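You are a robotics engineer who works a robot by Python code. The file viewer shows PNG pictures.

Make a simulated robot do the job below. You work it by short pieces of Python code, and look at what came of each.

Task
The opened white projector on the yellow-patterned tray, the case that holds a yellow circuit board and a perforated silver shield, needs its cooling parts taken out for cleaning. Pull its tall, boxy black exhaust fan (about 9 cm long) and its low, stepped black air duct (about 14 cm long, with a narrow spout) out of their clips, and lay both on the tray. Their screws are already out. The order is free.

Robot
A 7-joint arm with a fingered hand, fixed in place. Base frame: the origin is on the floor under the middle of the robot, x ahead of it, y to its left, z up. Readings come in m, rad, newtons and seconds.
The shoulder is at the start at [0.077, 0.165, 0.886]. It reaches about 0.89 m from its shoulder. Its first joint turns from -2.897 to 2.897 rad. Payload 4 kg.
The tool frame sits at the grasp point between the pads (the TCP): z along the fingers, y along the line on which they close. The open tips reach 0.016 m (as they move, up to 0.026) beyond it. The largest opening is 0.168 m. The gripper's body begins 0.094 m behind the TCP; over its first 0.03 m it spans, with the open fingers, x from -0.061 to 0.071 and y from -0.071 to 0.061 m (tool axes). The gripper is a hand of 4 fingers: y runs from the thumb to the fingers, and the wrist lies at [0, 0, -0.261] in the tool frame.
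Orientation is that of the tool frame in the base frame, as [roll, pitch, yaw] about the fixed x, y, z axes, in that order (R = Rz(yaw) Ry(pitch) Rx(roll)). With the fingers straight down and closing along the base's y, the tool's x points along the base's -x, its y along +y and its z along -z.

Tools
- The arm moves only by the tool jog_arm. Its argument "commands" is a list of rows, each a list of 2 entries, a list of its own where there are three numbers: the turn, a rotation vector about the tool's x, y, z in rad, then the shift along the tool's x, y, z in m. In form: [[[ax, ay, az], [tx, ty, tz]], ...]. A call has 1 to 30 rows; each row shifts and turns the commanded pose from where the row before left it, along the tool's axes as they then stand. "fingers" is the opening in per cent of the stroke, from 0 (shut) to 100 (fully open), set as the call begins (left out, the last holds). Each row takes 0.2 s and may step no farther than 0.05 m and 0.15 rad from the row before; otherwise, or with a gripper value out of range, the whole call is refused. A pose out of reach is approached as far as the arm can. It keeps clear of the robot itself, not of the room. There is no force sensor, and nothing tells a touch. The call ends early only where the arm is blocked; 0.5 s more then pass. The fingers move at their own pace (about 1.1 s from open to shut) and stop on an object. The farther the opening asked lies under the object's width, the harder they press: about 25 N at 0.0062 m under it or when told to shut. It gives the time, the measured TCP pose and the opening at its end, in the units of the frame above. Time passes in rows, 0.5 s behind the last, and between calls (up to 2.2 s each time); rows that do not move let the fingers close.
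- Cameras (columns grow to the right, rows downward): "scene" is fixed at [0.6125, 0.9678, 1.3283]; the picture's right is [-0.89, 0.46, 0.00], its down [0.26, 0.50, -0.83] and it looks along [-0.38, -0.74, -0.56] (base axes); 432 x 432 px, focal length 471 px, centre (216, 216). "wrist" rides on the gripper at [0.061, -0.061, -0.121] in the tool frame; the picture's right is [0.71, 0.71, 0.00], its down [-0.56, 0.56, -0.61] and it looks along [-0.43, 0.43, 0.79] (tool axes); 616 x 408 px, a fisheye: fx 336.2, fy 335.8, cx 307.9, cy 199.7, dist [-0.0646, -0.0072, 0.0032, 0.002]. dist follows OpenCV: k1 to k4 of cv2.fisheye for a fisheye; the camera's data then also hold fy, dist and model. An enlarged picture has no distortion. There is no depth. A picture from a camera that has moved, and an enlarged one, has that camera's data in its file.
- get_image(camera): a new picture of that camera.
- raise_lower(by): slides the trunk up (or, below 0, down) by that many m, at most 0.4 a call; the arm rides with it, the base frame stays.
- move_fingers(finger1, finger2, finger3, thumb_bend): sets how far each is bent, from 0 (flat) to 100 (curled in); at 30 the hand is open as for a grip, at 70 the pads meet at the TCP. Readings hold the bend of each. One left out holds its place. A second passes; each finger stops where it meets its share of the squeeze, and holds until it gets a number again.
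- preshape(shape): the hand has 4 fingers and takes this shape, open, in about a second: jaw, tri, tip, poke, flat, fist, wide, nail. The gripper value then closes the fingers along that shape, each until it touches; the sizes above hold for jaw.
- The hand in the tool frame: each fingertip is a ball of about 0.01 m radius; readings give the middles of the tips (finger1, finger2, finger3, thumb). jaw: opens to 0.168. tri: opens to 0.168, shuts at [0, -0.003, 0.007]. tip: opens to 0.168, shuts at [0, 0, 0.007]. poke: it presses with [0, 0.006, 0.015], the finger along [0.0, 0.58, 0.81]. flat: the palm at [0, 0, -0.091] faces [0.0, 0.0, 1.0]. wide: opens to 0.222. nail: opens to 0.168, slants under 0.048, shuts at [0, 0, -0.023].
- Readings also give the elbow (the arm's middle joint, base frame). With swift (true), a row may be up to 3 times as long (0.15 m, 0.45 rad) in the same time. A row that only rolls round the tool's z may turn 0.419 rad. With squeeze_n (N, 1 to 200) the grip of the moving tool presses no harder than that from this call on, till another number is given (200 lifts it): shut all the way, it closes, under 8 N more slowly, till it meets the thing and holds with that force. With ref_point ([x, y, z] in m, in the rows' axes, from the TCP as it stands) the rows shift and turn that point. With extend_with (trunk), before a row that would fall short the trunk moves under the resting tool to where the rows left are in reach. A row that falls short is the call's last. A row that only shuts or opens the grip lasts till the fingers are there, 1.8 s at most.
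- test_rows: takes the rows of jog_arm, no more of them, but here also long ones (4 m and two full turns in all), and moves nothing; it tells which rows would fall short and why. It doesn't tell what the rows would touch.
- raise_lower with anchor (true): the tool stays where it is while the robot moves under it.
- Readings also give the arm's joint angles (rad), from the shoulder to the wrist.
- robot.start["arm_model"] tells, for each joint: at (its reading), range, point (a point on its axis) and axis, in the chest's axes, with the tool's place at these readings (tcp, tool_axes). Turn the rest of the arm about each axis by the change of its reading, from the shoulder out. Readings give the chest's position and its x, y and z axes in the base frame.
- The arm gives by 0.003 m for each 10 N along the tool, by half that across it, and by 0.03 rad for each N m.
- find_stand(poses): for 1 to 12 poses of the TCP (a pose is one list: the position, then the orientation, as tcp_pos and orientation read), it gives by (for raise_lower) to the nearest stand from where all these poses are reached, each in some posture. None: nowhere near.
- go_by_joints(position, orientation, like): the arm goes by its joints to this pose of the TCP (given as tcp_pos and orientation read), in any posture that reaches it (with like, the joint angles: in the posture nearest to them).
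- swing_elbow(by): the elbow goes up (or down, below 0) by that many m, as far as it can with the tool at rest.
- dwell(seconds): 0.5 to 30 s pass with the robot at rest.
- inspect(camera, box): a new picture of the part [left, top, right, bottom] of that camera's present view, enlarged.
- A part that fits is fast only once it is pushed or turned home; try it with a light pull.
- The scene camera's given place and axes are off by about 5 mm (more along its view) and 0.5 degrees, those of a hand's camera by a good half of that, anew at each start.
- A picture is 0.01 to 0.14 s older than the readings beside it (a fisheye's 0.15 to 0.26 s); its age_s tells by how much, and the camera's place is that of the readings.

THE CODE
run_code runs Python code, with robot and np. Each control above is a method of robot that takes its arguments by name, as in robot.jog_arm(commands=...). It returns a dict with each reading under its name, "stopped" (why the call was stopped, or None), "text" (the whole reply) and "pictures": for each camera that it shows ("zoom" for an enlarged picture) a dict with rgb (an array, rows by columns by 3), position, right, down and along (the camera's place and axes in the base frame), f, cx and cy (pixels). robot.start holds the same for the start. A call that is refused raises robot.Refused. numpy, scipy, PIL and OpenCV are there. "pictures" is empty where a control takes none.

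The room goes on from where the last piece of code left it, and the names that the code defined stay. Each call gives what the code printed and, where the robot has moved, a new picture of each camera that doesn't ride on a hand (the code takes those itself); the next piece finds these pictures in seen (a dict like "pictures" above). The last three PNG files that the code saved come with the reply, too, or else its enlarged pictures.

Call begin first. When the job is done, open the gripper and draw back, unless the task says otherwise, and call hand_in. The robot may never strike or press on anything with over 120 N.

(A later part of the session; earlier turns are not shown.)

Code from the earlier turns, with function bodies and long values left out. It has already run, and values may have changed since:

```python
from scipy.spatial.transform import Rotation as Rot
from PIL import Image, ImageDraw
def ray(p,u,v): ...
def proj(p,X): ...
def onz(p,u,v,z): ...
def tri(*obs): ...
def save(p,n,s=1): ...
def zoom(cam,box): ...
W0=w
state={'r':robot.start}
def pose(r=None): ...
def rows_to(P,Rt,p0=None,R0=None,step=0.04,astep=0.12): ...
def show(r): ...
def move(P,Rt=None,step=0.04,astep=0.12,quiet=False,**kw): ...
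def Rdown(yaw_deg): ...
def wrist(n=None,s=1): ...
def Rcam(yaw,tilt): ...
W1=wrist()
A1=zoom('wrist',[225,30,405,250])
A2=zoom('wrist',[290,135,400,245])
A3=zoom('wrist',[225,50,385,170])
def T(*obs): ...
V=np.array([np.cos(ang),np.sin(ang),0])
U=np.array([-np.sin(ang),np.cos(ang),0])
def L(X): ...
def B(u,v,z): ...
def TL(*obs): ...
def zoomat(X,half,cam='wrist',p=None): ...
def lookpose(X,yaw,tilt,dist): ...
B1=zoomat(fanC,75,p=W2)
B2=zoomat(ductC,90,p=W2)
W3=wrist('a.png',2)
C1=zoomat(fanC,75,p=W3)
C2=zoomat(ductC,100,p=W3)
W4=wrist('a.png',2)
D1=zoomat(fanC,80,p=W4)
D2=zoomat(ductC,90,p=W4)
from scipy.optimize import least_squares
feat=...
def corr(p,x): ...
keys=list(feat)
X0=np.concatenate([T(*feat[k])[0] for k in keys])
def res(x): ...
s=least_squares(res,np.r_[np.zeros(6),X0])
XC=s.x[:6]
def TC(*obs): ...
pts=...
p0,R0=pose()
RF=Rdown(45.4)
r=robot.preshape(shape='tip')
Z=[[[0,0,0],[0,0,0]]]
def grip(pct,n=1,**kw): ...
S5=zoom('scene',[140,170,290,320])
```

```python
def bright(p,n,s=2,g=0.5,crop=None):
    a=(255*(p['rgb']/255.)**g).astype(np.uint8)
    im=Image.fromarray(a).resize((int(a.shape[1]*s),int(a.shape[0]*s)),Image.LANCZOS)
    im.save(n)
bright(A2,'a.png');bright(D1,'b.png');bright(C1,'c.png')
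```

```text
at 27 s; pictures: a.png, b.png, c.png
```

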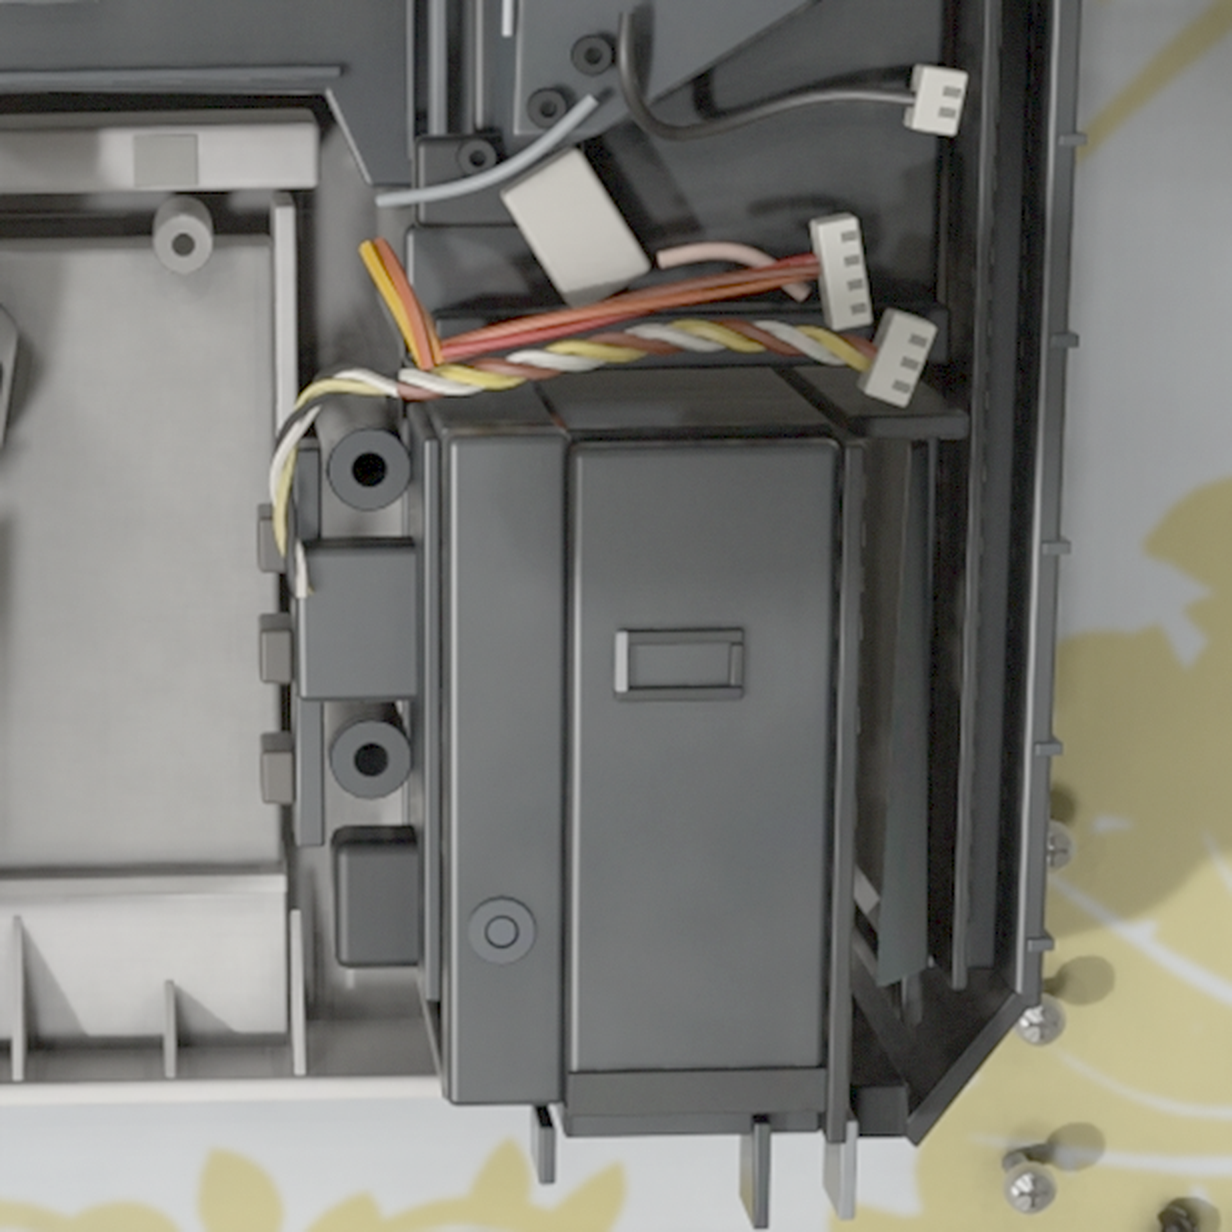

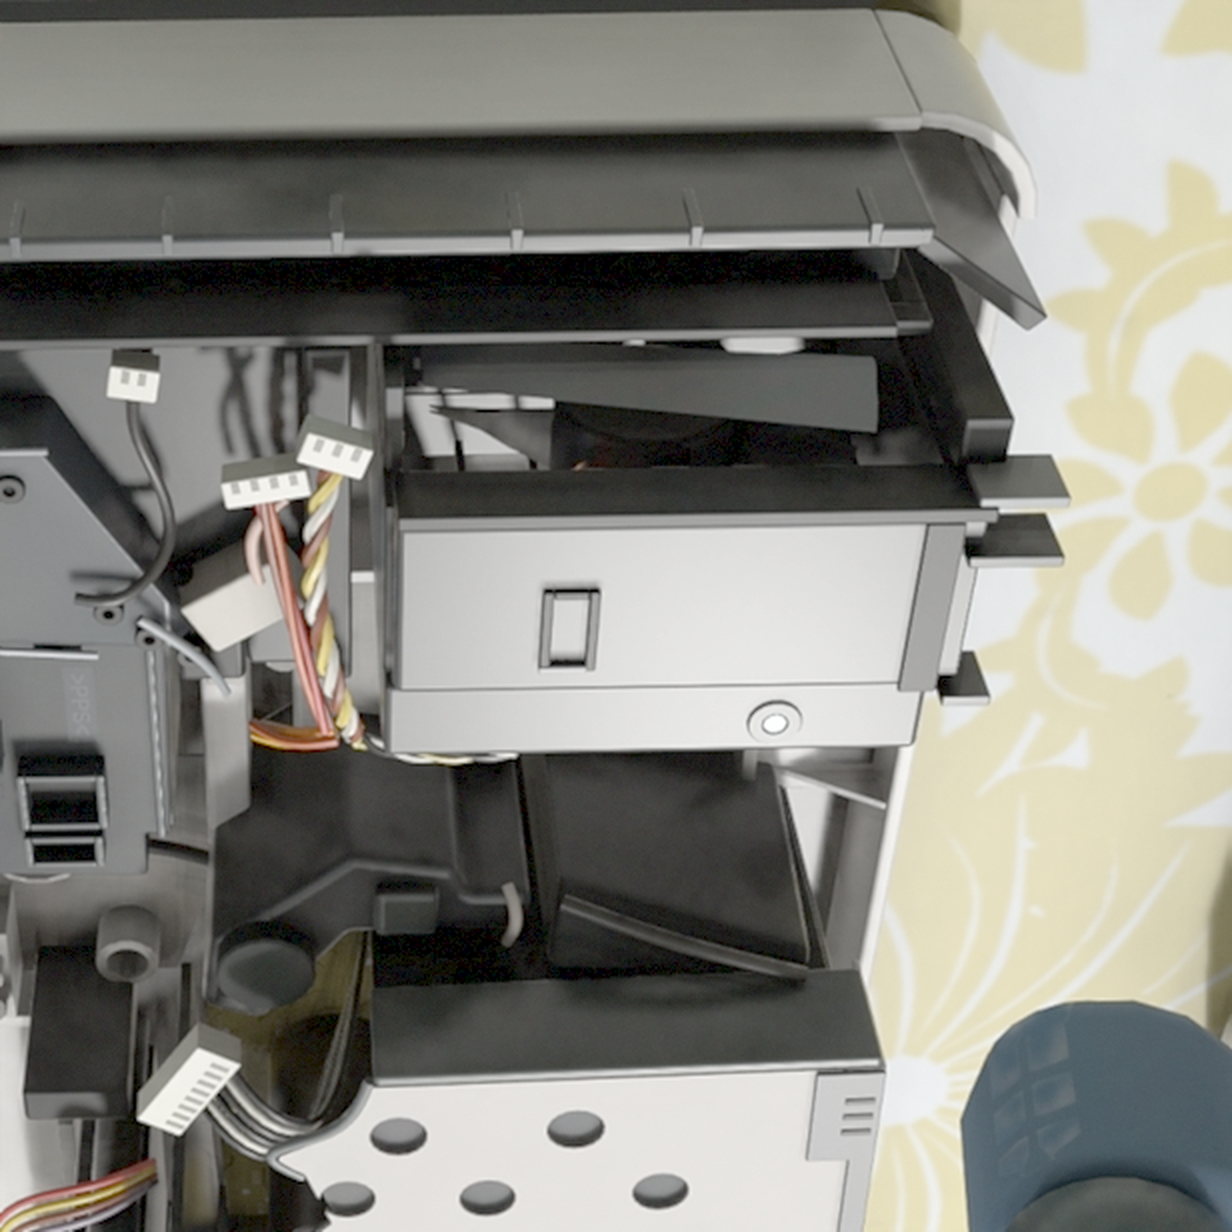

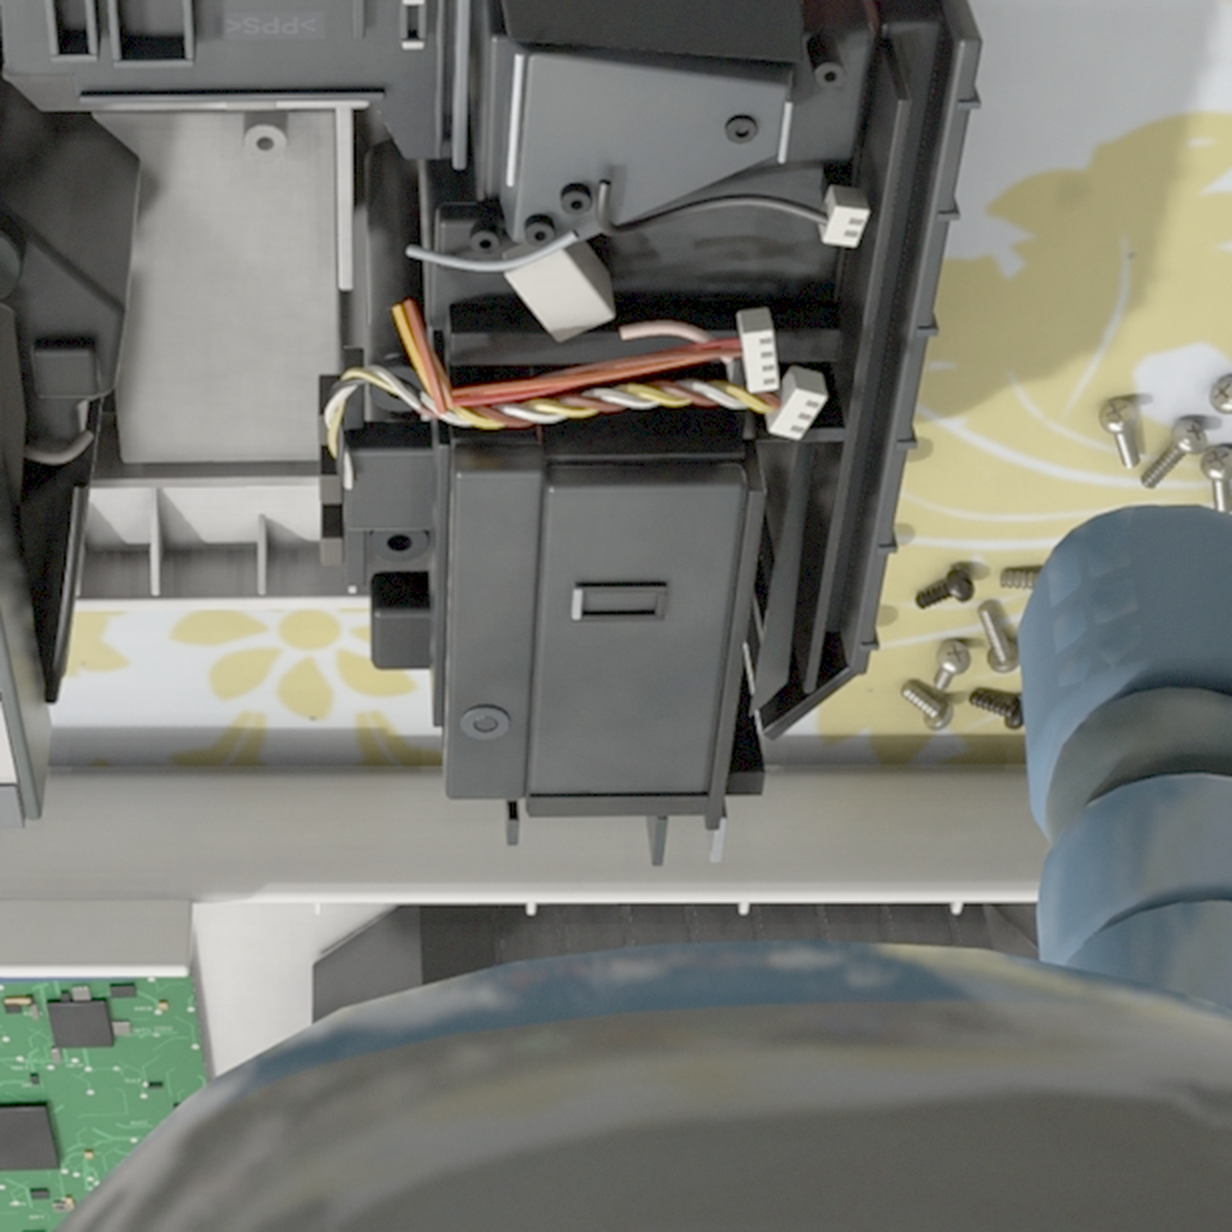

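```python
pts={
'cube1':[(A2,570,305),(B1,948,548),(C1,560,338),(D1,217,650)],
'cube2':[(A2,505,192),(B1,1003,440),(C1,507,275)],
'cube3':[(A2,648,270),(B1,1035,505),(C1,613,317),(D1,182,608)],
'cube1b':[(A2,570,305),(C1,560,338)],
'cube2b':[(A2,505,192),(C1,507,275)],
'cube3b':[(A2,648,270),(C1,613,317)],
'wallL':[(A2,440,315),(C1,450,333)],
'wallR':[(A2,940,310),(C1,840,333),(D1,305,350)],
'bw':[(A2,965,435),(C1,845,440)],
'slat FO':[(A2,930,965),(D1,877,358)],
'shield1':[(A1,328,859),(C2,416,1138),(D1,398,1136),(D2,1109,882)],
'shield2':[(A1,339,980),(D1,575,1128)],
'opt corner':[(A3,520,1045),(C2,615,885)],
'opt sq':[(A3,462,1120),(C2,560,1050),(D1,405,912),(D2,1118,695)],
'opt disc':[(A3,380,990),(C2,487,965),(D1,262,970),(D2,995,742)],
'tab1':[(A2,547,1180),(B1,203,585),(C1,512,843),(D1,988,700)],
'tab3':[(A2,848,1217),(C1,717,860),(D1,1068,502)],
'pink TL':[(A3,472,255),(B2,893,517),(C2,538,308)],
'pink BR':[(A3,510,375),(B2,778,555),(C2,577,420)],
'gray BR':[(A3,562,342),(B2,805,620),(C2,632,405)],
'tw1':[(A2,402,380),(B1,850,428),(C1,440,408),(D1,350,738)],
}
for k,o in pts.items(): print(k,*TC(*o))
def circ(dr,p,X,r,s,col):
    o=p['position'];d=X-o;d/=np.linalg.norm(d)
    a=np.cross(d,[0.3,0.2,1]);a/=np.linalg.norm(a);b=np.cross(d,a)
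    pp=[tuple(s*proj(p,X+r*(np.cos(t)*a+np.sin(t)*b))) for t in np.linspace(0,2*np.pi,40)]
    dr.line(pp,fill=col,width=1)
def tips(r=None):
    r=r or state['r'];p,R=pose(r);return p+R.apply(np.array(r['fingertips']))
def overlay(p,n,s=2,r=None):
    im=Image.fromarray(p['rgb']);im=im.resize((im.width*s,im.height*s),Image.LANCZOS);dr=ImageDraw.Draw(im)
    for X in tips(r):
        circ(dr,p,X,0.01,s,(255,0,0))
        if p['position'][2]<1.3: circ(dr,corr(p,XC),X,0.01,s,(0,255,0))
    im.save(n)
overlay(W0,'a.png',r=robot.start)
E1=zoom('wrist',[215,80,395,260]);overlay(E1,'b.png')
overlay(S5,'c.png')
```

```text
cube1 [0.0235 0.0084 0.7707] [0.0045, 0.0014, 0.0012, 0.0051]
cube2 [0.0179 0.0043 0.7609] [0.0005, 0.0017, 0.0016]
cube3 [0.0278 0.0039 0.767 ] [0.007, 0.0067, 0.0035, 0.0045]
cube1b [0.0245 0.0139 0.7634] [0.0006, 0.0006]
cube2b [0.0182 0.0038 0.7637] [0.0002, 0.0002]
cube3b [0.031  0.0109 0.7632] [0.0001, 0.0001]
wallL [0.0123 0.0149 0.7613] [0.0001, 0.0001]
wallR [0.0578 0.0143 0.7625] [0.0008, 0.0003, 0.0007]
bw [0.0587 0.0252 0.7695] [0.0002, 0.0002]
slat FO [0.0581 0.0753 0.7655] [0.0004, 0.0004]
shield1 [-0.0555  0.0257  0.7756] [0.0007, 0.0004, 0.0003, 0.0003]
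shield2 [-0.0549  0.0495  0.7755] [0.0005, 0.0005]
opt corner [-0.0275  0.0223  0.717 ] [0.0004, 0.0004]
opt sq [-0.0348  0.0273  0.7548] [0.0006, 0.0005, 0.0004, 0.0003]
opt disc [-0.0454  0.0081  0.755 ] [0.0011, 0.0007, 0.0005, 0.0003]
tab1 [0.021  0.0908 0.7779] [0.0007, 0.0007, 0.0006, 0.0006]
tab3 [0.0486 0.0943 0.7788] [0.0008, 0.0003, 0.0007]
pink TL [-0.031  -0.091   0.7334] [0.0004, 0.0002, 0.0003]
pink BR [-0.0264 -0.0754  0.7349] [0.0002, 0.0002, 0.0001]
gray BR [-0.0186 -0.0793  0.739 ] [0.0003, 0.0003, 0.0002]
tw1 [0.0089 0.0196 0.7685] [0.0004, 0.0013, 0.002, 0.0011]
at 27 s; pictures: a.png, b.png, c.png
```

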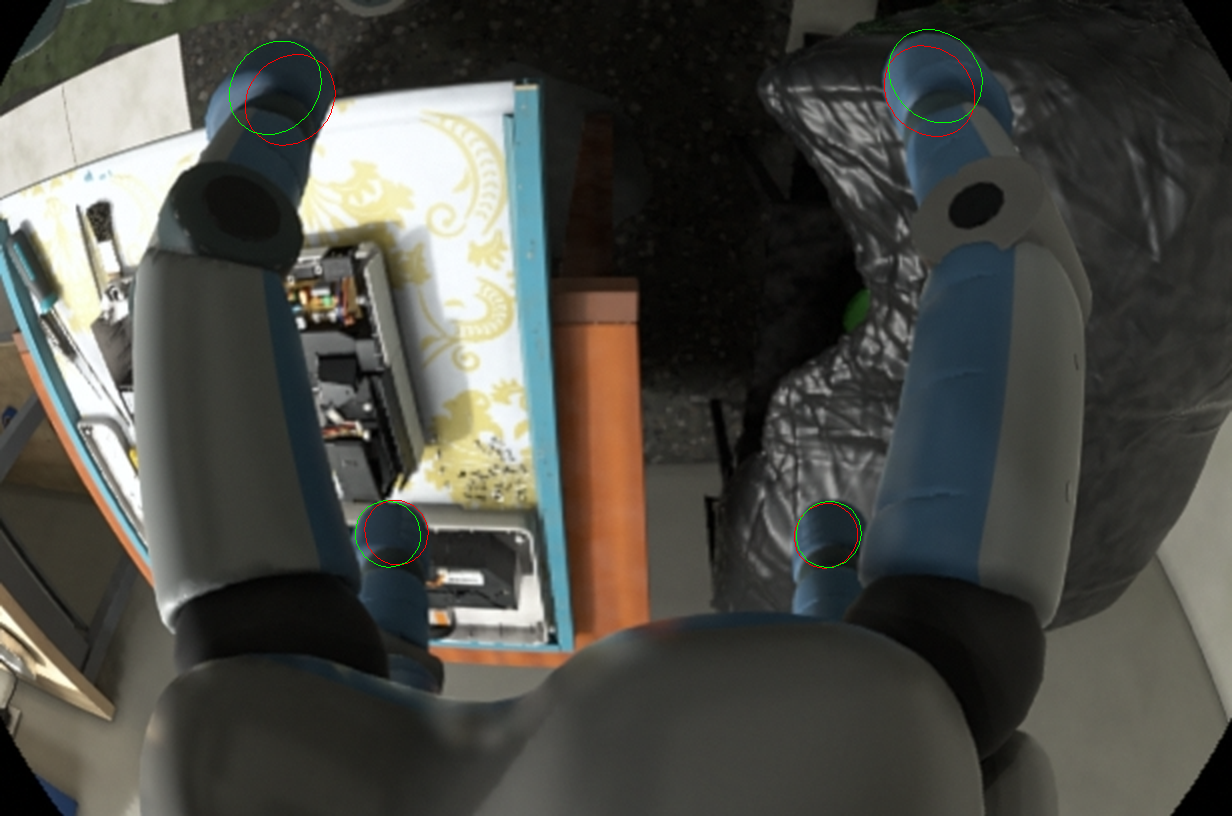

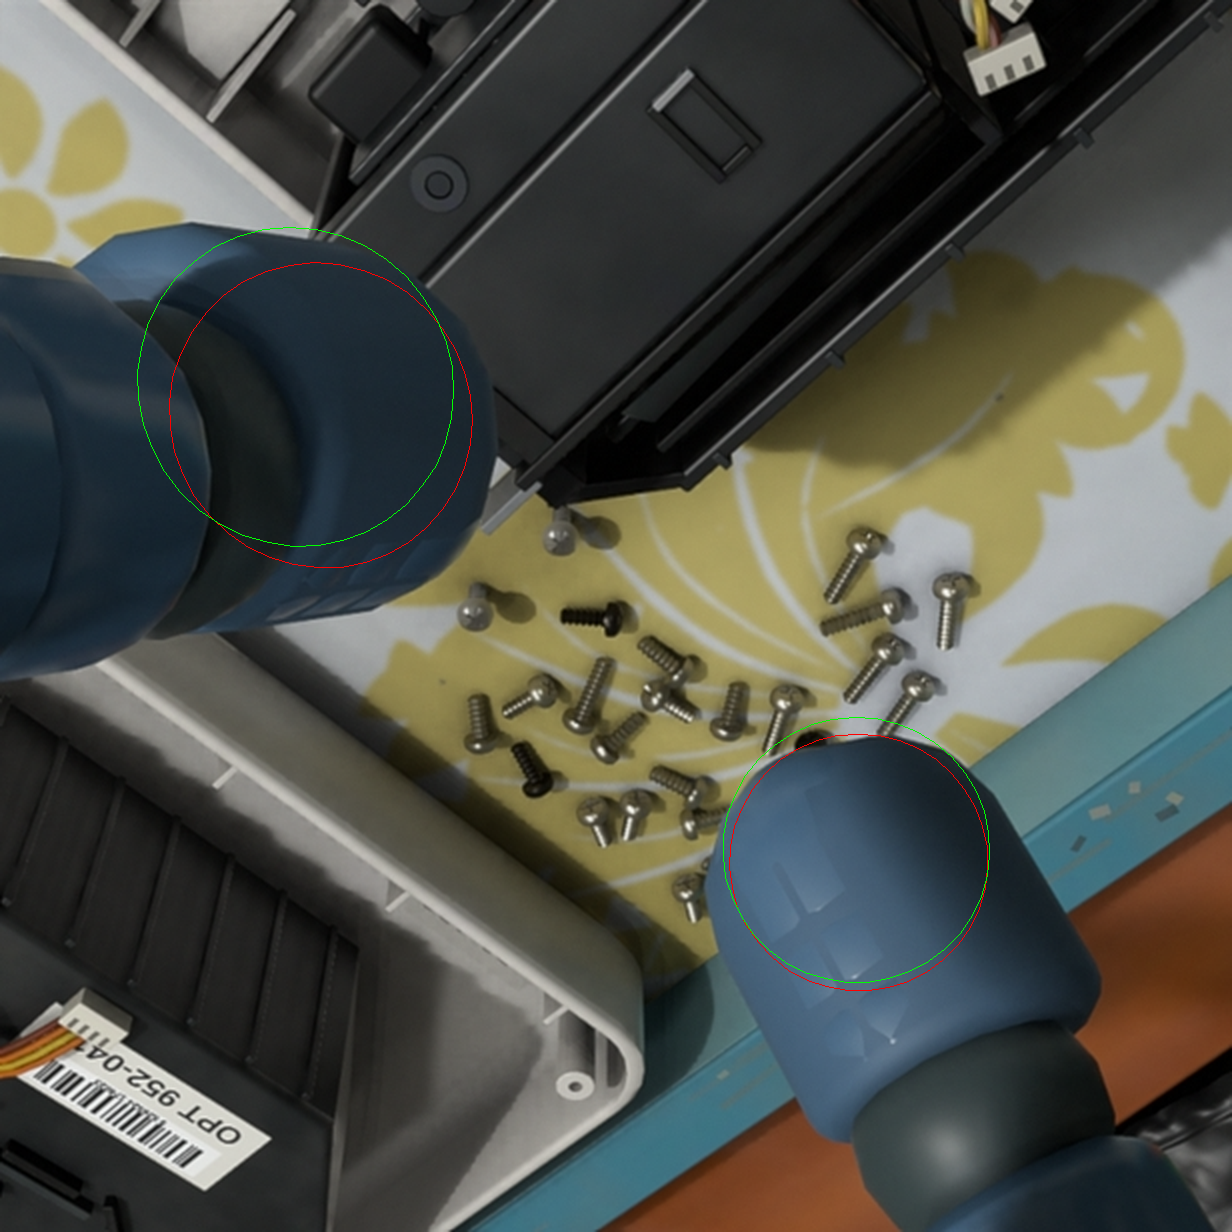

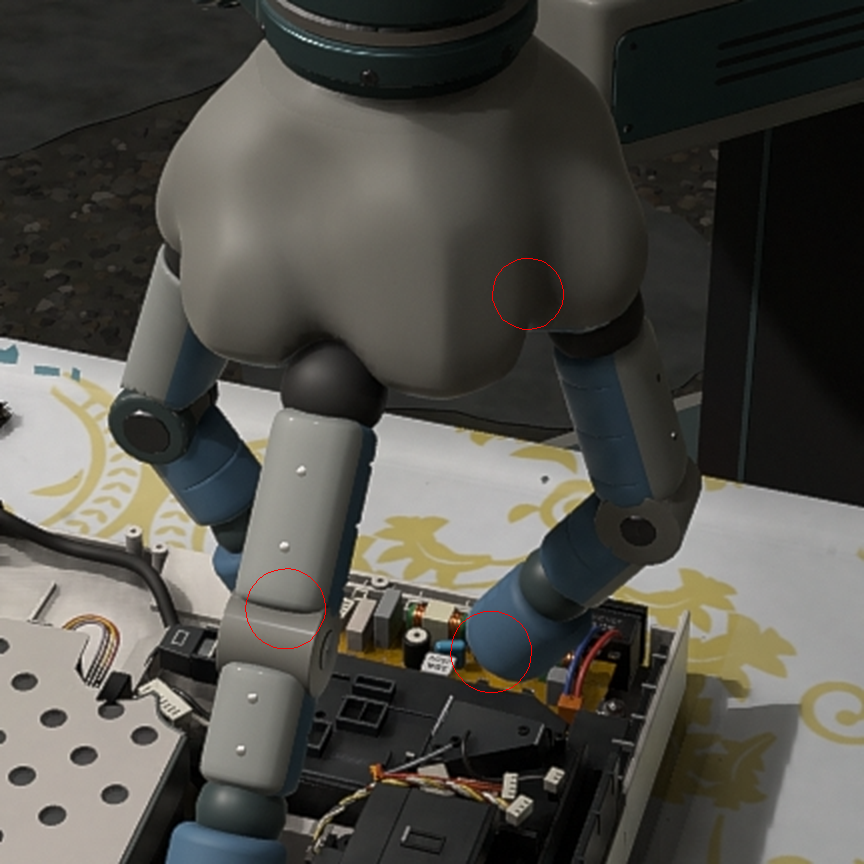

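```python
W0c=corr(W0,XC);W3c=corr(W3,XC);W4c=corr(W4,XC);W1c=corr(W1,XC)
for n,p,uv in [('corner',W0c,(512,88)),('back edge',W0c,(330,100)),('back edge2',W0c,(100,158)),('rim in',W0c,(520,300)),('rim in',W4c,(600,22)),('back',W4c,(160,200)),('brush',W3c,(190,45)),('proj back',W3c,(600,135))]:
    print(n,L(onz(p,uv[0]/2,uv[1]/2,0.698)))
def tilt(R,axis,deg): return Rot.from_rotvec(np.radians(deg)*axis)*R
RG=tilt(Rdown(-44.6),V,8)
print('x axis',RG.apply([1,0,0])@U,RG.apply([1,0,0])[2],'y.V',RG.apply([0,1,0])@V)
RG2=tilt(Rdown(-44.6),V,-8)
print('x axis',RG2.apply([1,0,0])@U,RG2.apply([1,0,0])[2])
```

```text
corner [ 0.1812 -0.2216  0.698 ]
back edge [ 0.0487 -0.2286  0.698 ]
back edge2 [-0.1976 -0.2299  0.698 ]
rim in [ 0.176  -0.0548  0.698 ]
rim in [0.1686 0.0079 0.698 ]
back [ 0.1101 -0.2303  0.698 ]
brush [-0.1992 -0.1817  0.698 ]
proj back [-0.0068 -0.1101  0.698 ]
x axis 0.9902680687415706 0.13917310096006547 y.V 1.0000000000000002
x axis 0.9902680687415706 -0.13917310096006547
at 27 s; pictures: none, as the robot has not moved
```

```python
RG=RG2
def fine(P,Rt,tol=0.0009,n=2,**kw):
    r=move(P,Rt,quiet=True,**kw)
    for i in range(n):
        p,R=pose()
        if np.linalg.norm(p-P)<tol and (R.inv()*Rt).magnitude()<0.008: break
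        r=move(P,Rt,quiet=True,**kw)
    st();return r
def st():
    r=state['r'];p,R=pose()
    print('t',r['clock'],'tcp L',L(p),'w',r['width'],'bend',r['bend'],'stop',r['stopped'],'\n  tips',[list(map(float,L(t))) for t in tips()])
grip(46)
move(B(0.03,0.055,0.87),RG,quiet=True)
r=fine(B(0.031-0.004,0.0548,0.815),RG);print(r['joint angles'])
W6=wrist('a.png',2)
E2=zoomat(B(0.03,0.055,0.78),100,p=W6);overlay(E2,'b.png')
S6=zoom('scene',[140,230,290,380]);save(S6,'c.png',2)
```

```text
grip 46 w 0.0756 [4.0, 52.0, 4.0, 52.0] [[0.1239, 0.0, -0.0134], [0.0001, 0.0485, 0.0072], [-0.1239, -0.0001, -0.0136], [-0.0003, -0.0479, 0.0071]]
t 33.1 tcp L [0.0279 0.0549 0.8149] w 0.0763 bend [4.0, 52.0, 4.0, 52.0] stop None 
  tips [[0.1525, 0.0545, 0.8111], [0.0272, 0.1034, 0.8075], [-0.0929, 0.0554, 0.8454], [0.0265, 0.007, 0.8081]]
[-0.271, -1.134, 1.107, 0.621, 0.969, 1.438, -0.351]
at 33 s; pictures: scene, a.png, b.png, c.png
```

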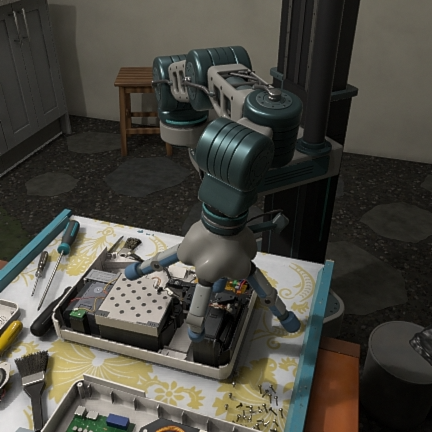

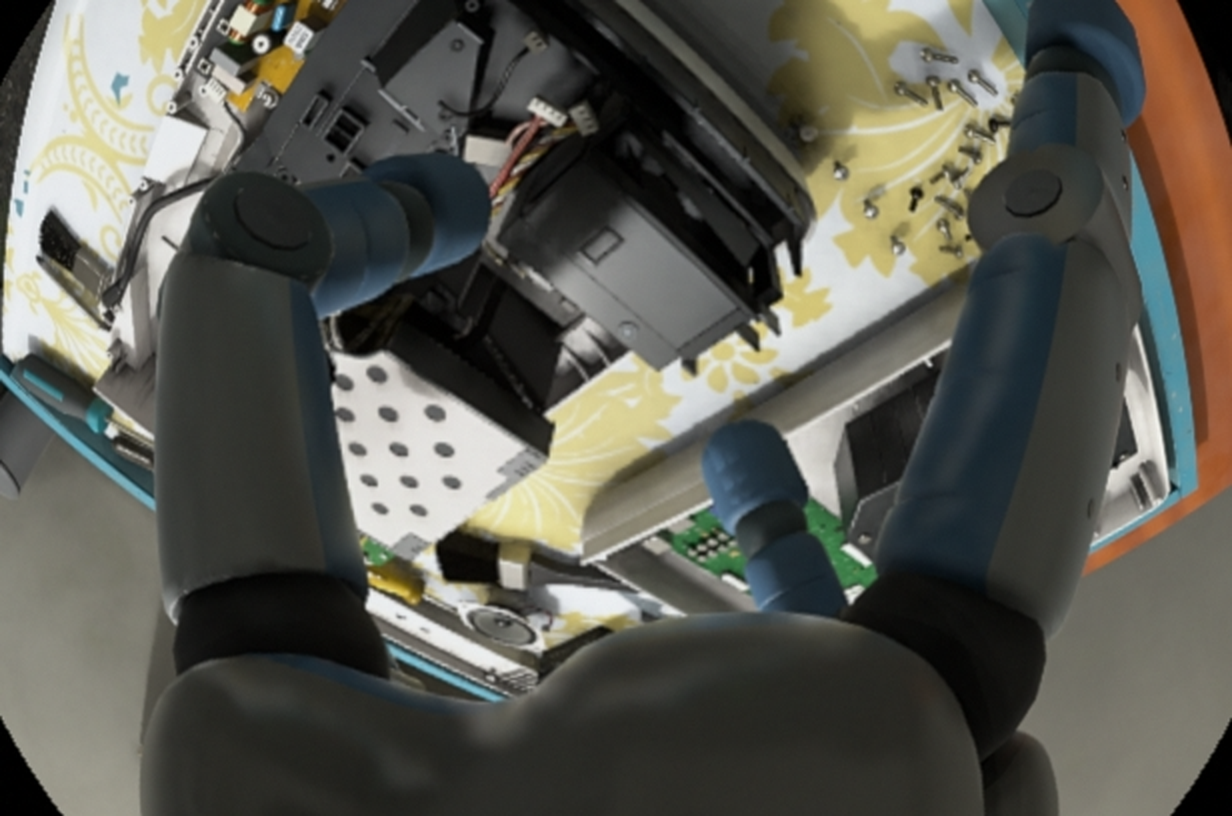

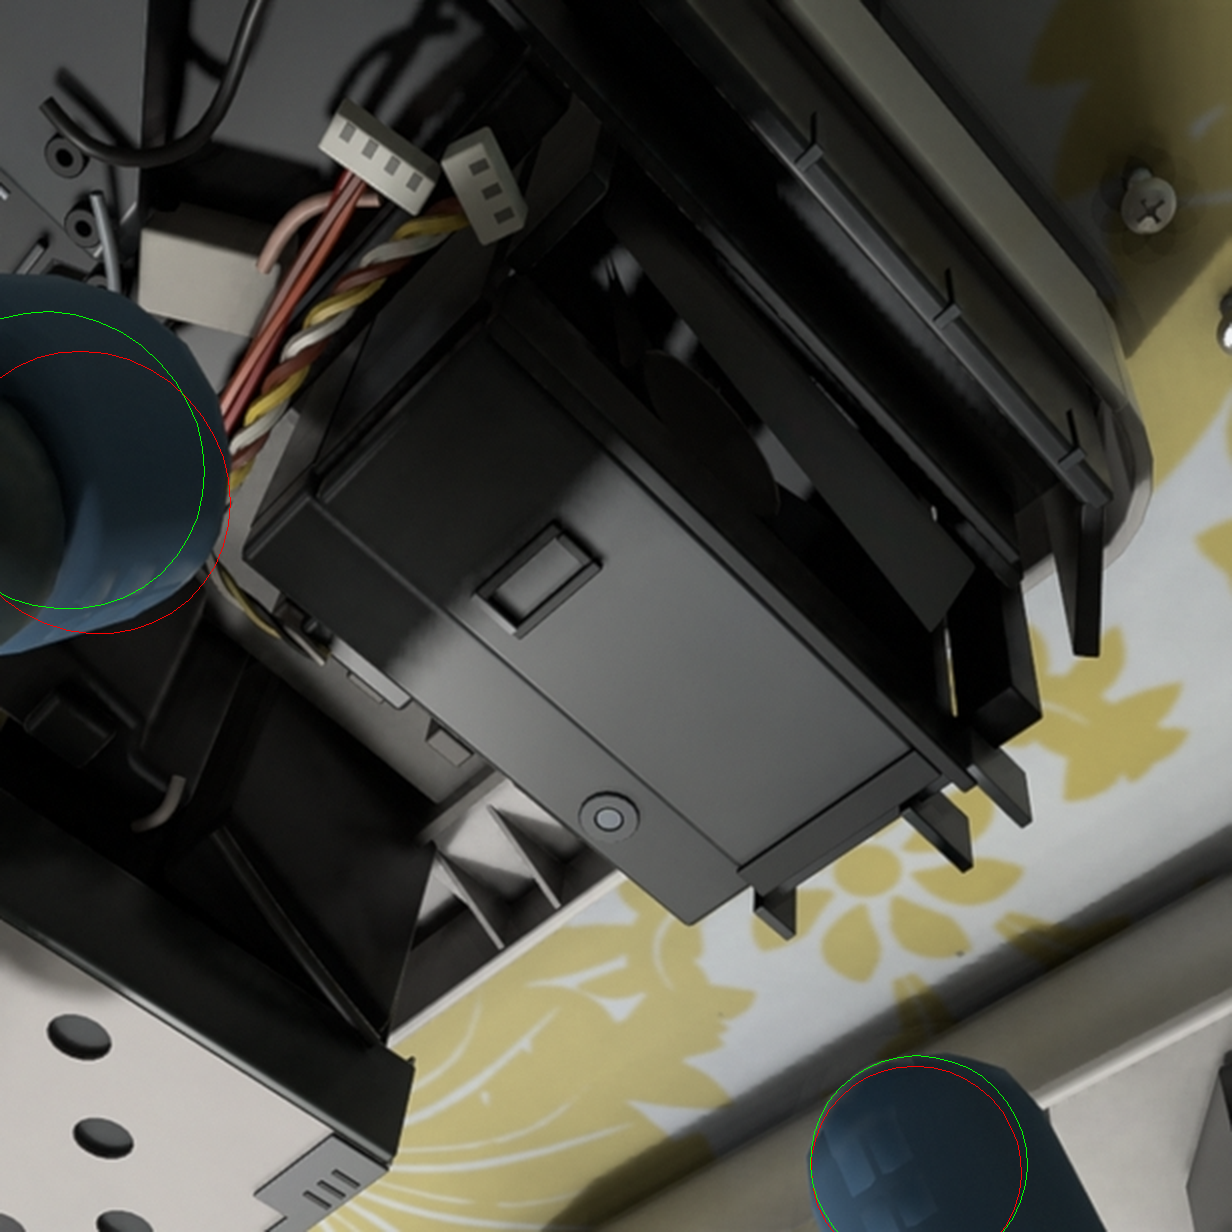

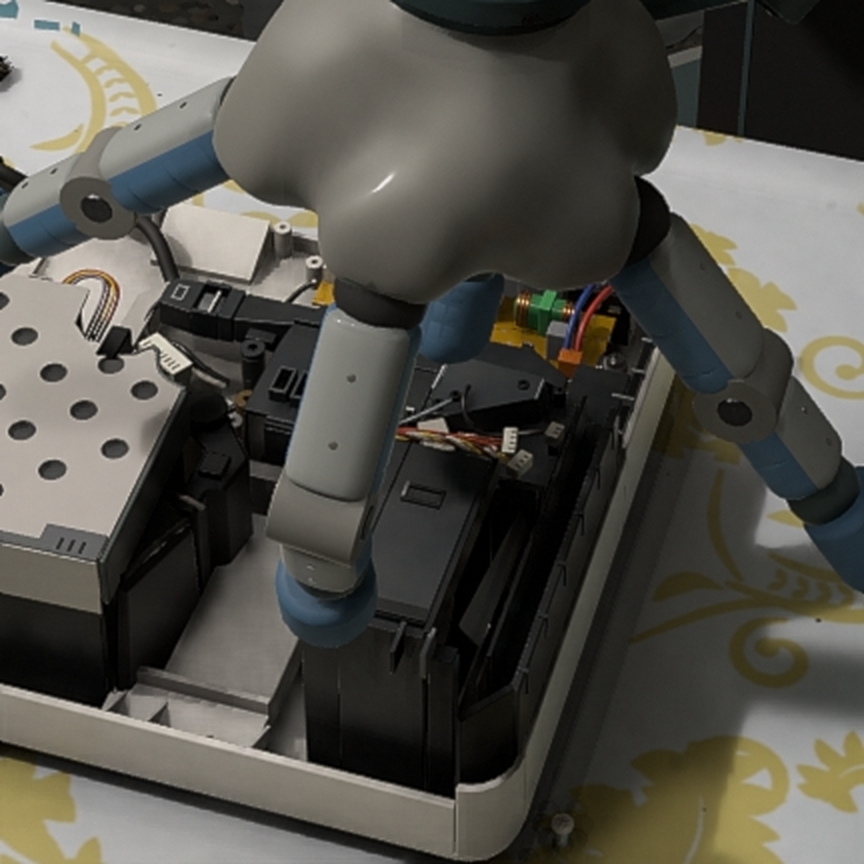

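```python
E2c=corr(E2,XC)
print(L(onz(E2c,540/2,580/2,0.7779)),L(onz(E2c,609/2,818/2,0.7763)))
def down(dz,step=0.004,**kw):
    R=pose()[1];n=int(max(1,np.ceil(abs(dz)/step-1e-6)))
    d=R.inv().apply([0,0,-dz/n])
    r=robot.jog_arm(commands=[[[0,0,0],list(map(float,d))]]*n,**kw);state['r']=r;st();return r
fine(B(0.032,0.0548,0.795),RG,step=0.01)
for i in range(4): down(0.003)
W7=wrist()
E3=zoomat(B(0.03,0.05,0.78),130,p=W7);overlay(E3,'a.png')
S7=zoom('scene',[165,265,255,355]);save(S7,'b.png',2)
```

```text
[0.0302 0.0464 0.7779] [0.015  0.0709 0.7763]
t 35.2 tcp L [0.0308 0.0539 0.7961] w 0.0763 bend [4.0, 52.0, 4.0, 52.0] stop None 
  tips [[0.1554, 0.0533, 0.7925], [0.0301, 0.1024, 0.7887], [-0.0901, 0.0544, 0.8265], [0.0293, 0.006, 0.7893]]
t 35.8 tcp L [0.0321 0.054  0.7912] w 0.0763 bend [4.0, 52.0, 4.0, 52.0] stop None 
  tips [[0.1566, 0.0535, 0.7876], [0.0314, 0.1025, 0.7838], [-0.0888, 0.0546, 0.8216], [0.0306, 0.0061, 0.7844]]
t 36.3 tcp L [0.0321 0.0539 0.7892] w 0.0763 bend [4.0, 52.0, 4.0, 52.0] stop None 
  tips [[0.1566, 0.0535, 0.7856], [0.0314, 0.1024, 0.7818], [-0.0888, 0.0543, 0.8196], [0.0307, 0.006, 0.7824]]
t 36.8 tcp L [0.0308 0.0532 0.7849] w 0.0762 bend [4.0, 52.0, 4.0, 52.0] stop None 
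  tips [[0.1554, 0.0525, 0.7814], [0.0302, 0.1016, 0.7774], [-0.0901, 0.0539, 0.8152], [0.0293, 0.0052, 0.7782]]
t 37.4 tcp L [0.031  0.0524 0.7828] w 0.0769 bend [4.0, 52.0, 4.0, 51.0] stop None 
  tips [[0.1556, 0.0517, 0.7794], [0.0304, 0.1008, 0.7752], [-0.0899, 0.0533, 0.813], [0.0294, 0.0038, 0.7765]]
at 37 s; pictures: scene, a.png, b.png
```

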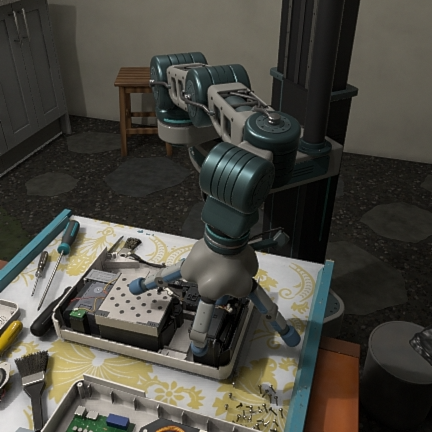

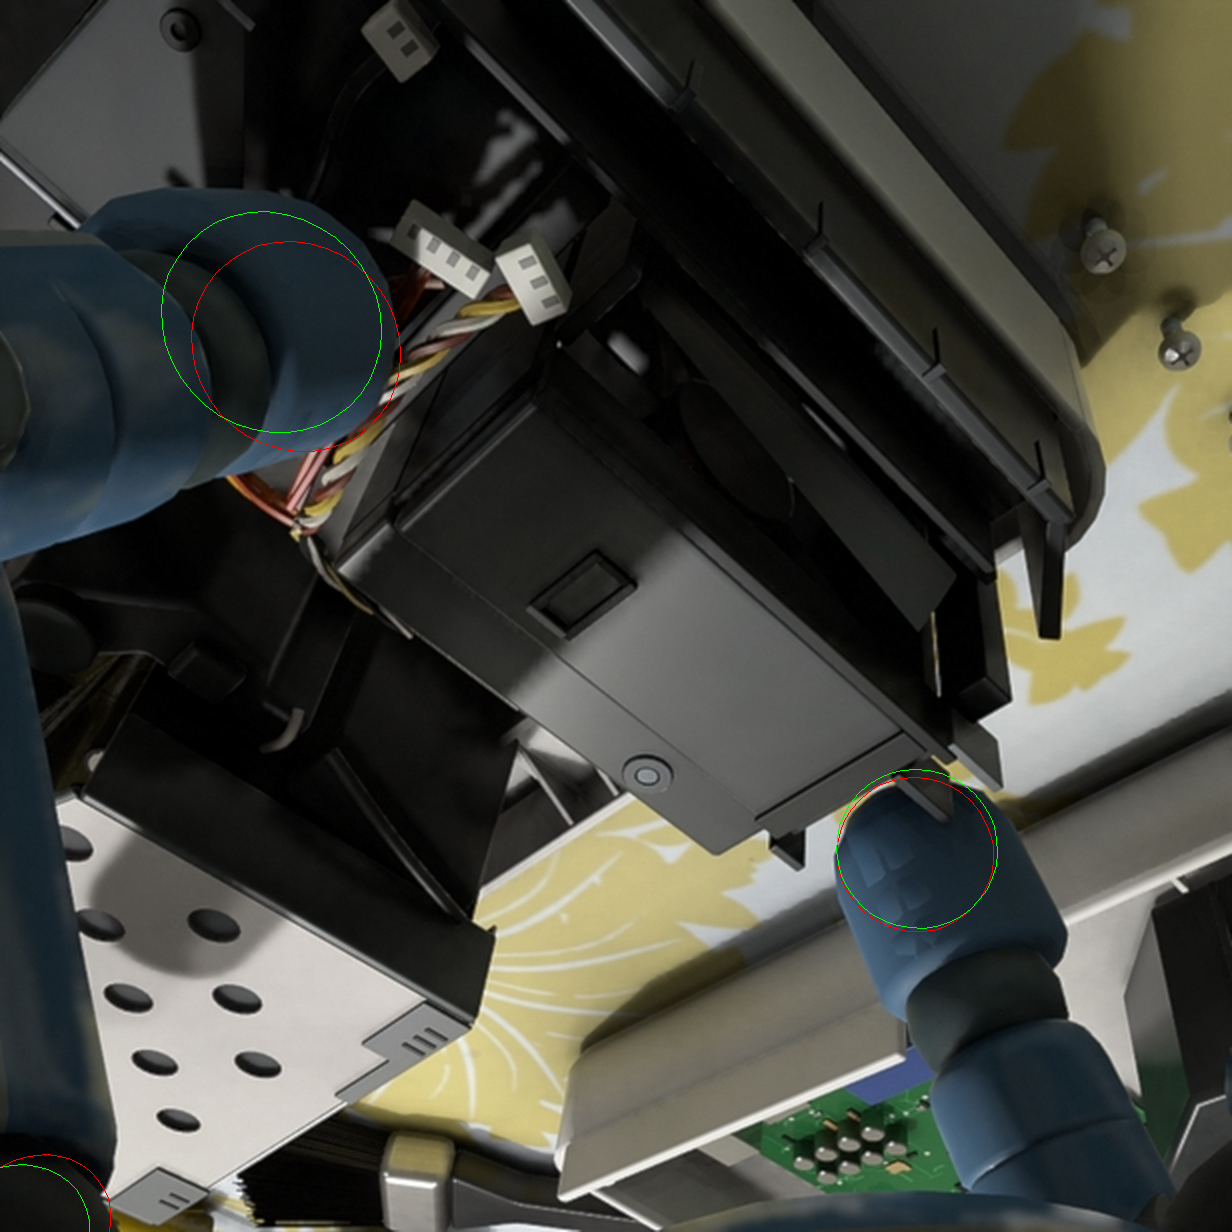

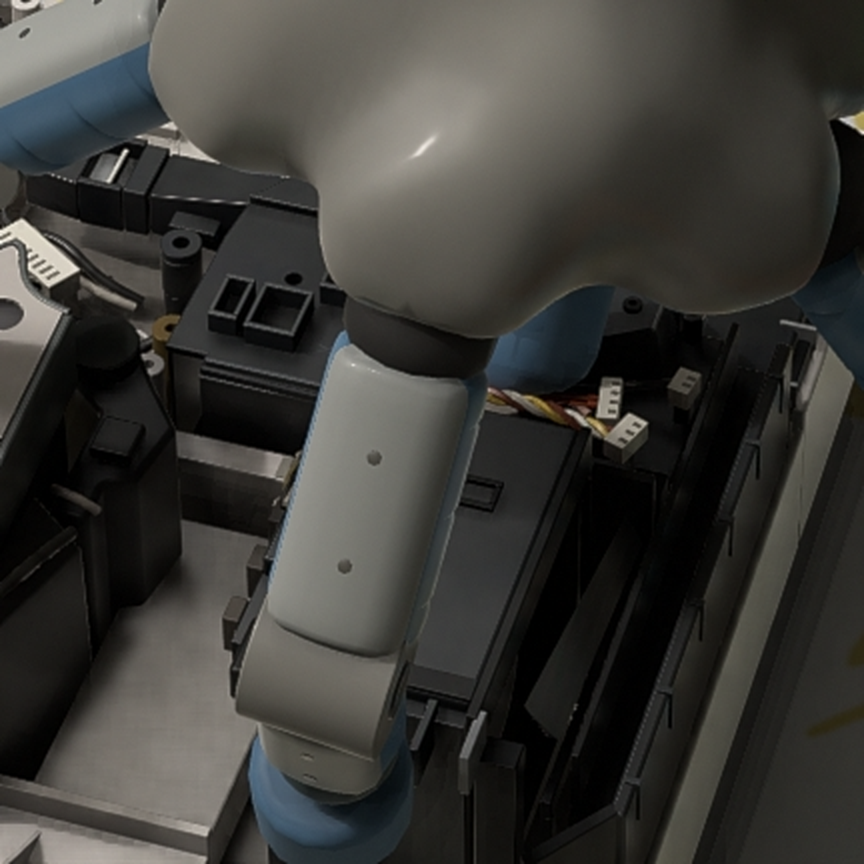

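```python
feat['fanrect']+=[(E2,540,580),(E3,582,594)]
feat['fanscrew']+=[(E2,609,818),(E3,647,776)]
feat['wedge']+=[(E3,181,29)]
feat['shield2']=[(A1,339,980),(D1,575,1128),(E3,213,925)]
feat['louv1']=[(A2,1040,943),(C1,870,645),(D1,877,236),(E2,1072,460),(E3,1039,490)]
feat['louv2']=[(A2,1048,748),(C1,888,547),(D1,697,238),(E2,946,316),(E3,934,371)]
feat['stepFL']=[(A2,455,1102),(B1,258,512),(C1,448,797),(D1,915,745),(E2,690,924),(E3,716,853)]
def BA(feat):
    keys=list(feat)
    X0=np.concatenate([T(*feat[k])[0] for k in keys])
    poses=[]
    def pid(p):
        k=tuple(np.round(p['position'],4))
        if k not in poses: poses.append(k)
        return poses.index(k)
    for k in keys:
        for p,a,b in feat[k]: pid(p)
    n=len(poses)
    def cam(p,x):
        i=pid(p);e=x[6+6*i:12+6*i];q=corr(p,x[:6])
        # pose noise about the TCP
        M=np.array([p['right'],p['down'],p['along']]).T
        tcp=p['position']+p['along']*0.148
        Rr=Rot.from_rotvec(e[3:])
        q['position']=tcp+Rr.apply(q['position']-tcp)+e[:3]
        for kk in('right','down','along'): q[kk]=Rr.apply(q[kk])
        return q
    def res(x):
        out=[]
        for i,k in enumerate(keys):
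            for p,a,b in feat[k]:
                out+=list((proj(cam(p,x),x[6+6*n+3*i:9+6*n+3*i])-[a/2,b/2])/1.0)
        e=x[6:6+6*n].reshape(n,6)
        return np.array(out+list(x[:3]/0.003)+list(x[3:6]/0.005)+list((e[:,:3]/0.0006).ravel())+list((e[:,3:]/0.003).ravel()))
    s=least_squares(res,np.r_[np.zeros(6+6*n),X0])
    print(s.x[:6].round(4),np.sqrt(np.mean(s.fun**2)))
    C=np.linalg.inv(s.jac.T@s.jac);sd=np.sqrt(np.diag(C));print(sd[:6].round(4),sd[-3:].round(4))
    for i,k in enumerate(keys): print(k,L(s.x[6+6*n+3*i:9+6*n+3*i]))
    return s.x,cam
xb,camb=BA(feat)
```

```text
[ 0.001   0.0006 -0.0018 -0.0053  0.0033  0.0035] 0.4407834925336271
[0.0007 0.0012 0.0015 0.0021 0.0026 0.0031] [0.0004 0.0005 0.0017]
fanrect [0.0327 0.0437 0.7806]
fanscrew [0.0173 0.0686 0.7791]
wedge [ 0.0432 -0.0192  0.7675]
ducthole [-0.0249 -0.0314  0.7428]
spoutrect [-0.0828 -0.059   0.7346]
boss [-0.0522 -0.0439  0.7325]
cap [-0.009  -0.0789  0.7386]
pa [-0.0669 -0.1107  0.7234]
pb [-0.049  -0.1127  0.7274]
pc [-0.0328 -0.1123  0.7276]
pd [ 0.0248 -0.1058  0.7276]
wp [-0.0785 -0.0366  0.7275]
shield2 [-0.0557  0.0503  0.778 ]
louv1 [0.0709 0.0763 0.7608]
louv2 [0.0708 0.0568 0.7605]
stepFL [0.0131 0.0853 0.7783]
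at 37 s; pictures: none, as the robot has not moved
```

```python
def shift(du,dv,dz,step=0.004,**kw):
    R=pose()[1];D=du*U+dv*V+np.array([0,0,dz]);n=int(max(1,np.ceil(np.linalg.norm(D)/step-1e-6)))
    d=R.inv().apply(D/n)
    r=robot.jog_arm(commands=[[[0,0,0],list(map(float,d))]]*n,**kw);state['r']=r;st();return r
shift(0.001,0.003,0)
grip(40,n=2,squeeze_n=6);st()
shift(0,0,-0.0015)
E4=zoom('wrist',[170,50,430,310]);overlay(E4,'a.png')
```

```text
t 38.0 tcp L [0.0305 0.0542 0.784 ] w 0.0777 bend [4.0, 52.0, 4.0, 51.0] stop None 
  tips [[0.1551, 0.0535, 0.7804], [0.0299, 0.1026, 0.7762], [-0.0904, 0.0551, 0.8144], [0.029, 0.004, 0.7781]]
grip 40 w 0.0743 [19.0, 55.0, 19.0, 51.0] [[0.1068, 0.0004, 0.0003], [-0.0003, 0.0426, 0.0056], [-0.1073, -0.0005, 0.0009], [-0.0009, -0.0494, 0.0066]]
t 39.3 tcp L [0.0307 0.0538 0.784 ] w 0.0743 bend [19.0, 55.0, 19.0, 51.0] stop None 
  tips [[0.1365, 0.0533, 0.7691], [0.03, 0.0963, 0.7778], [-0.0757, 0.0542, 0.7978], [0.0286, 0.0043, 0.7783]]
t 39.8 tcp L [0.0307 0.054  0.7836] w 0.0744 bend [21.0, 55.0, 21.0, 51.0] stop None 
  tips [[0.1346, 0.0535, 0.7679], [0.03, 0.0965, 0.7774], [-0.073, 0.0548, 0.7968], [0.0286, 0.0045, 0.7779]]
at 40 s; pictures: scene, a.png
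```

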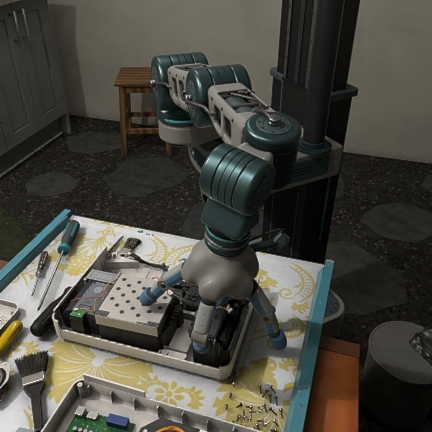

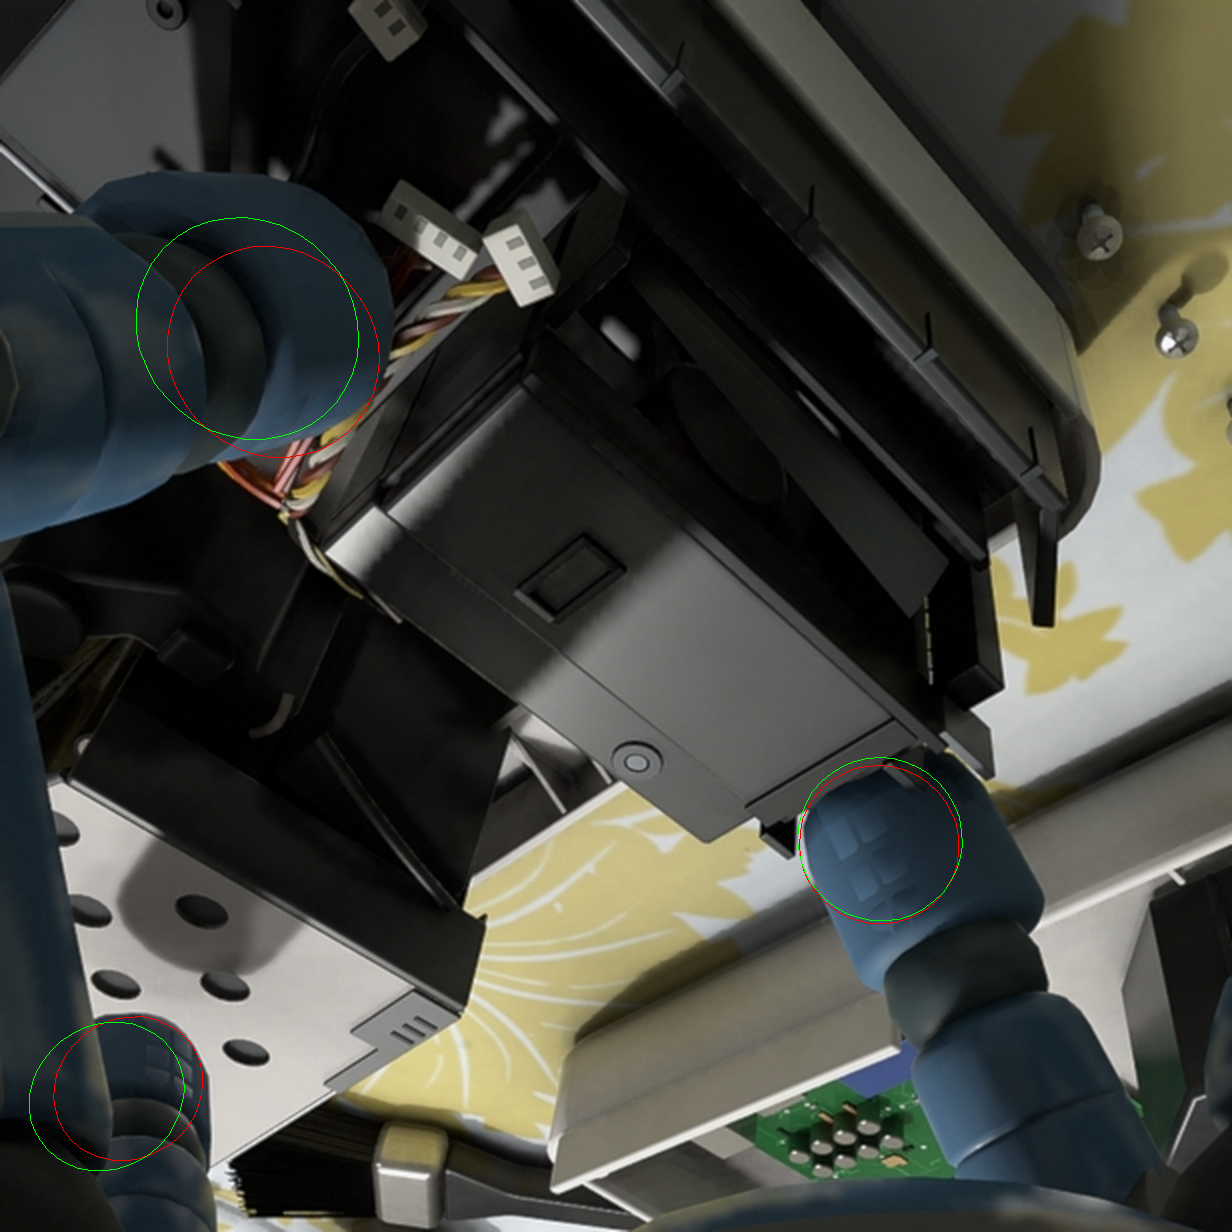

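```python
shift(0,0,0.002)
shift(0,0,0.002)
grip(47,n=2,squeeze_n=200);st()
shift(0,0,0.012)
```

```text
t 40.2 tcp L [0.0305 0.0543 0.7841] w 0.0742 bend [21.0, 55.0, 21.0, 51.0] stop None 
  tips [[0.1343, 0.0539, 0.7684], [0.0297, 0.0968, 0.7779], [-0.0732, 0.0551, 0.7973], [0.0284, 0.0048, 0.7785]]
t 40.6 tcp L [0.0325 0.055  0.7843] w 0.0741 bend [21.0, 55.0, 21.0, 51.0] stop None 
  tips [[0.1363, 0.0546, 0.7686], [0.032, 0.0967, 0.7776], [-0.0713, 0.0558, 0.7975], [0.0304, 0.0055, 0.7786]]
grip 47 w 0.0784 [21.0, 54.0, 21.0, 50.0] [[0.105, 0.0005, 0.0014], [0.0001, 0.0436, 0.0068], [-0.1046, -0.0001, 0.0011], [0.0004, -0.0522, 0.0058]]
t 41.6 tcp L [0.0316 0.0571 0.7826] w 0.0784 bend [21.0, 54.0, 21.0, 50.0] stop None 
  tips [[0.1354, 0.057, 0.7668], [0.0309, 0.1006, 0.7754], [-0.0722, 0.0576, 0.7959], [0.0309, 0.0048, 0.7773]]
t 42.7 tcp L [0.0328 0.0565 0.7971] w 0.0783 bend [8.0, 52.0, 8.0, 51.0] stop None 
  tips [[0.1532, 0.0567, 0.7909], [0.0327, 0.1044, 0.7899], [-0.0855, 0.0577, 0.8234], [0.0323, 0.008, 0.791]]
at 43 s; pictures: scene
```

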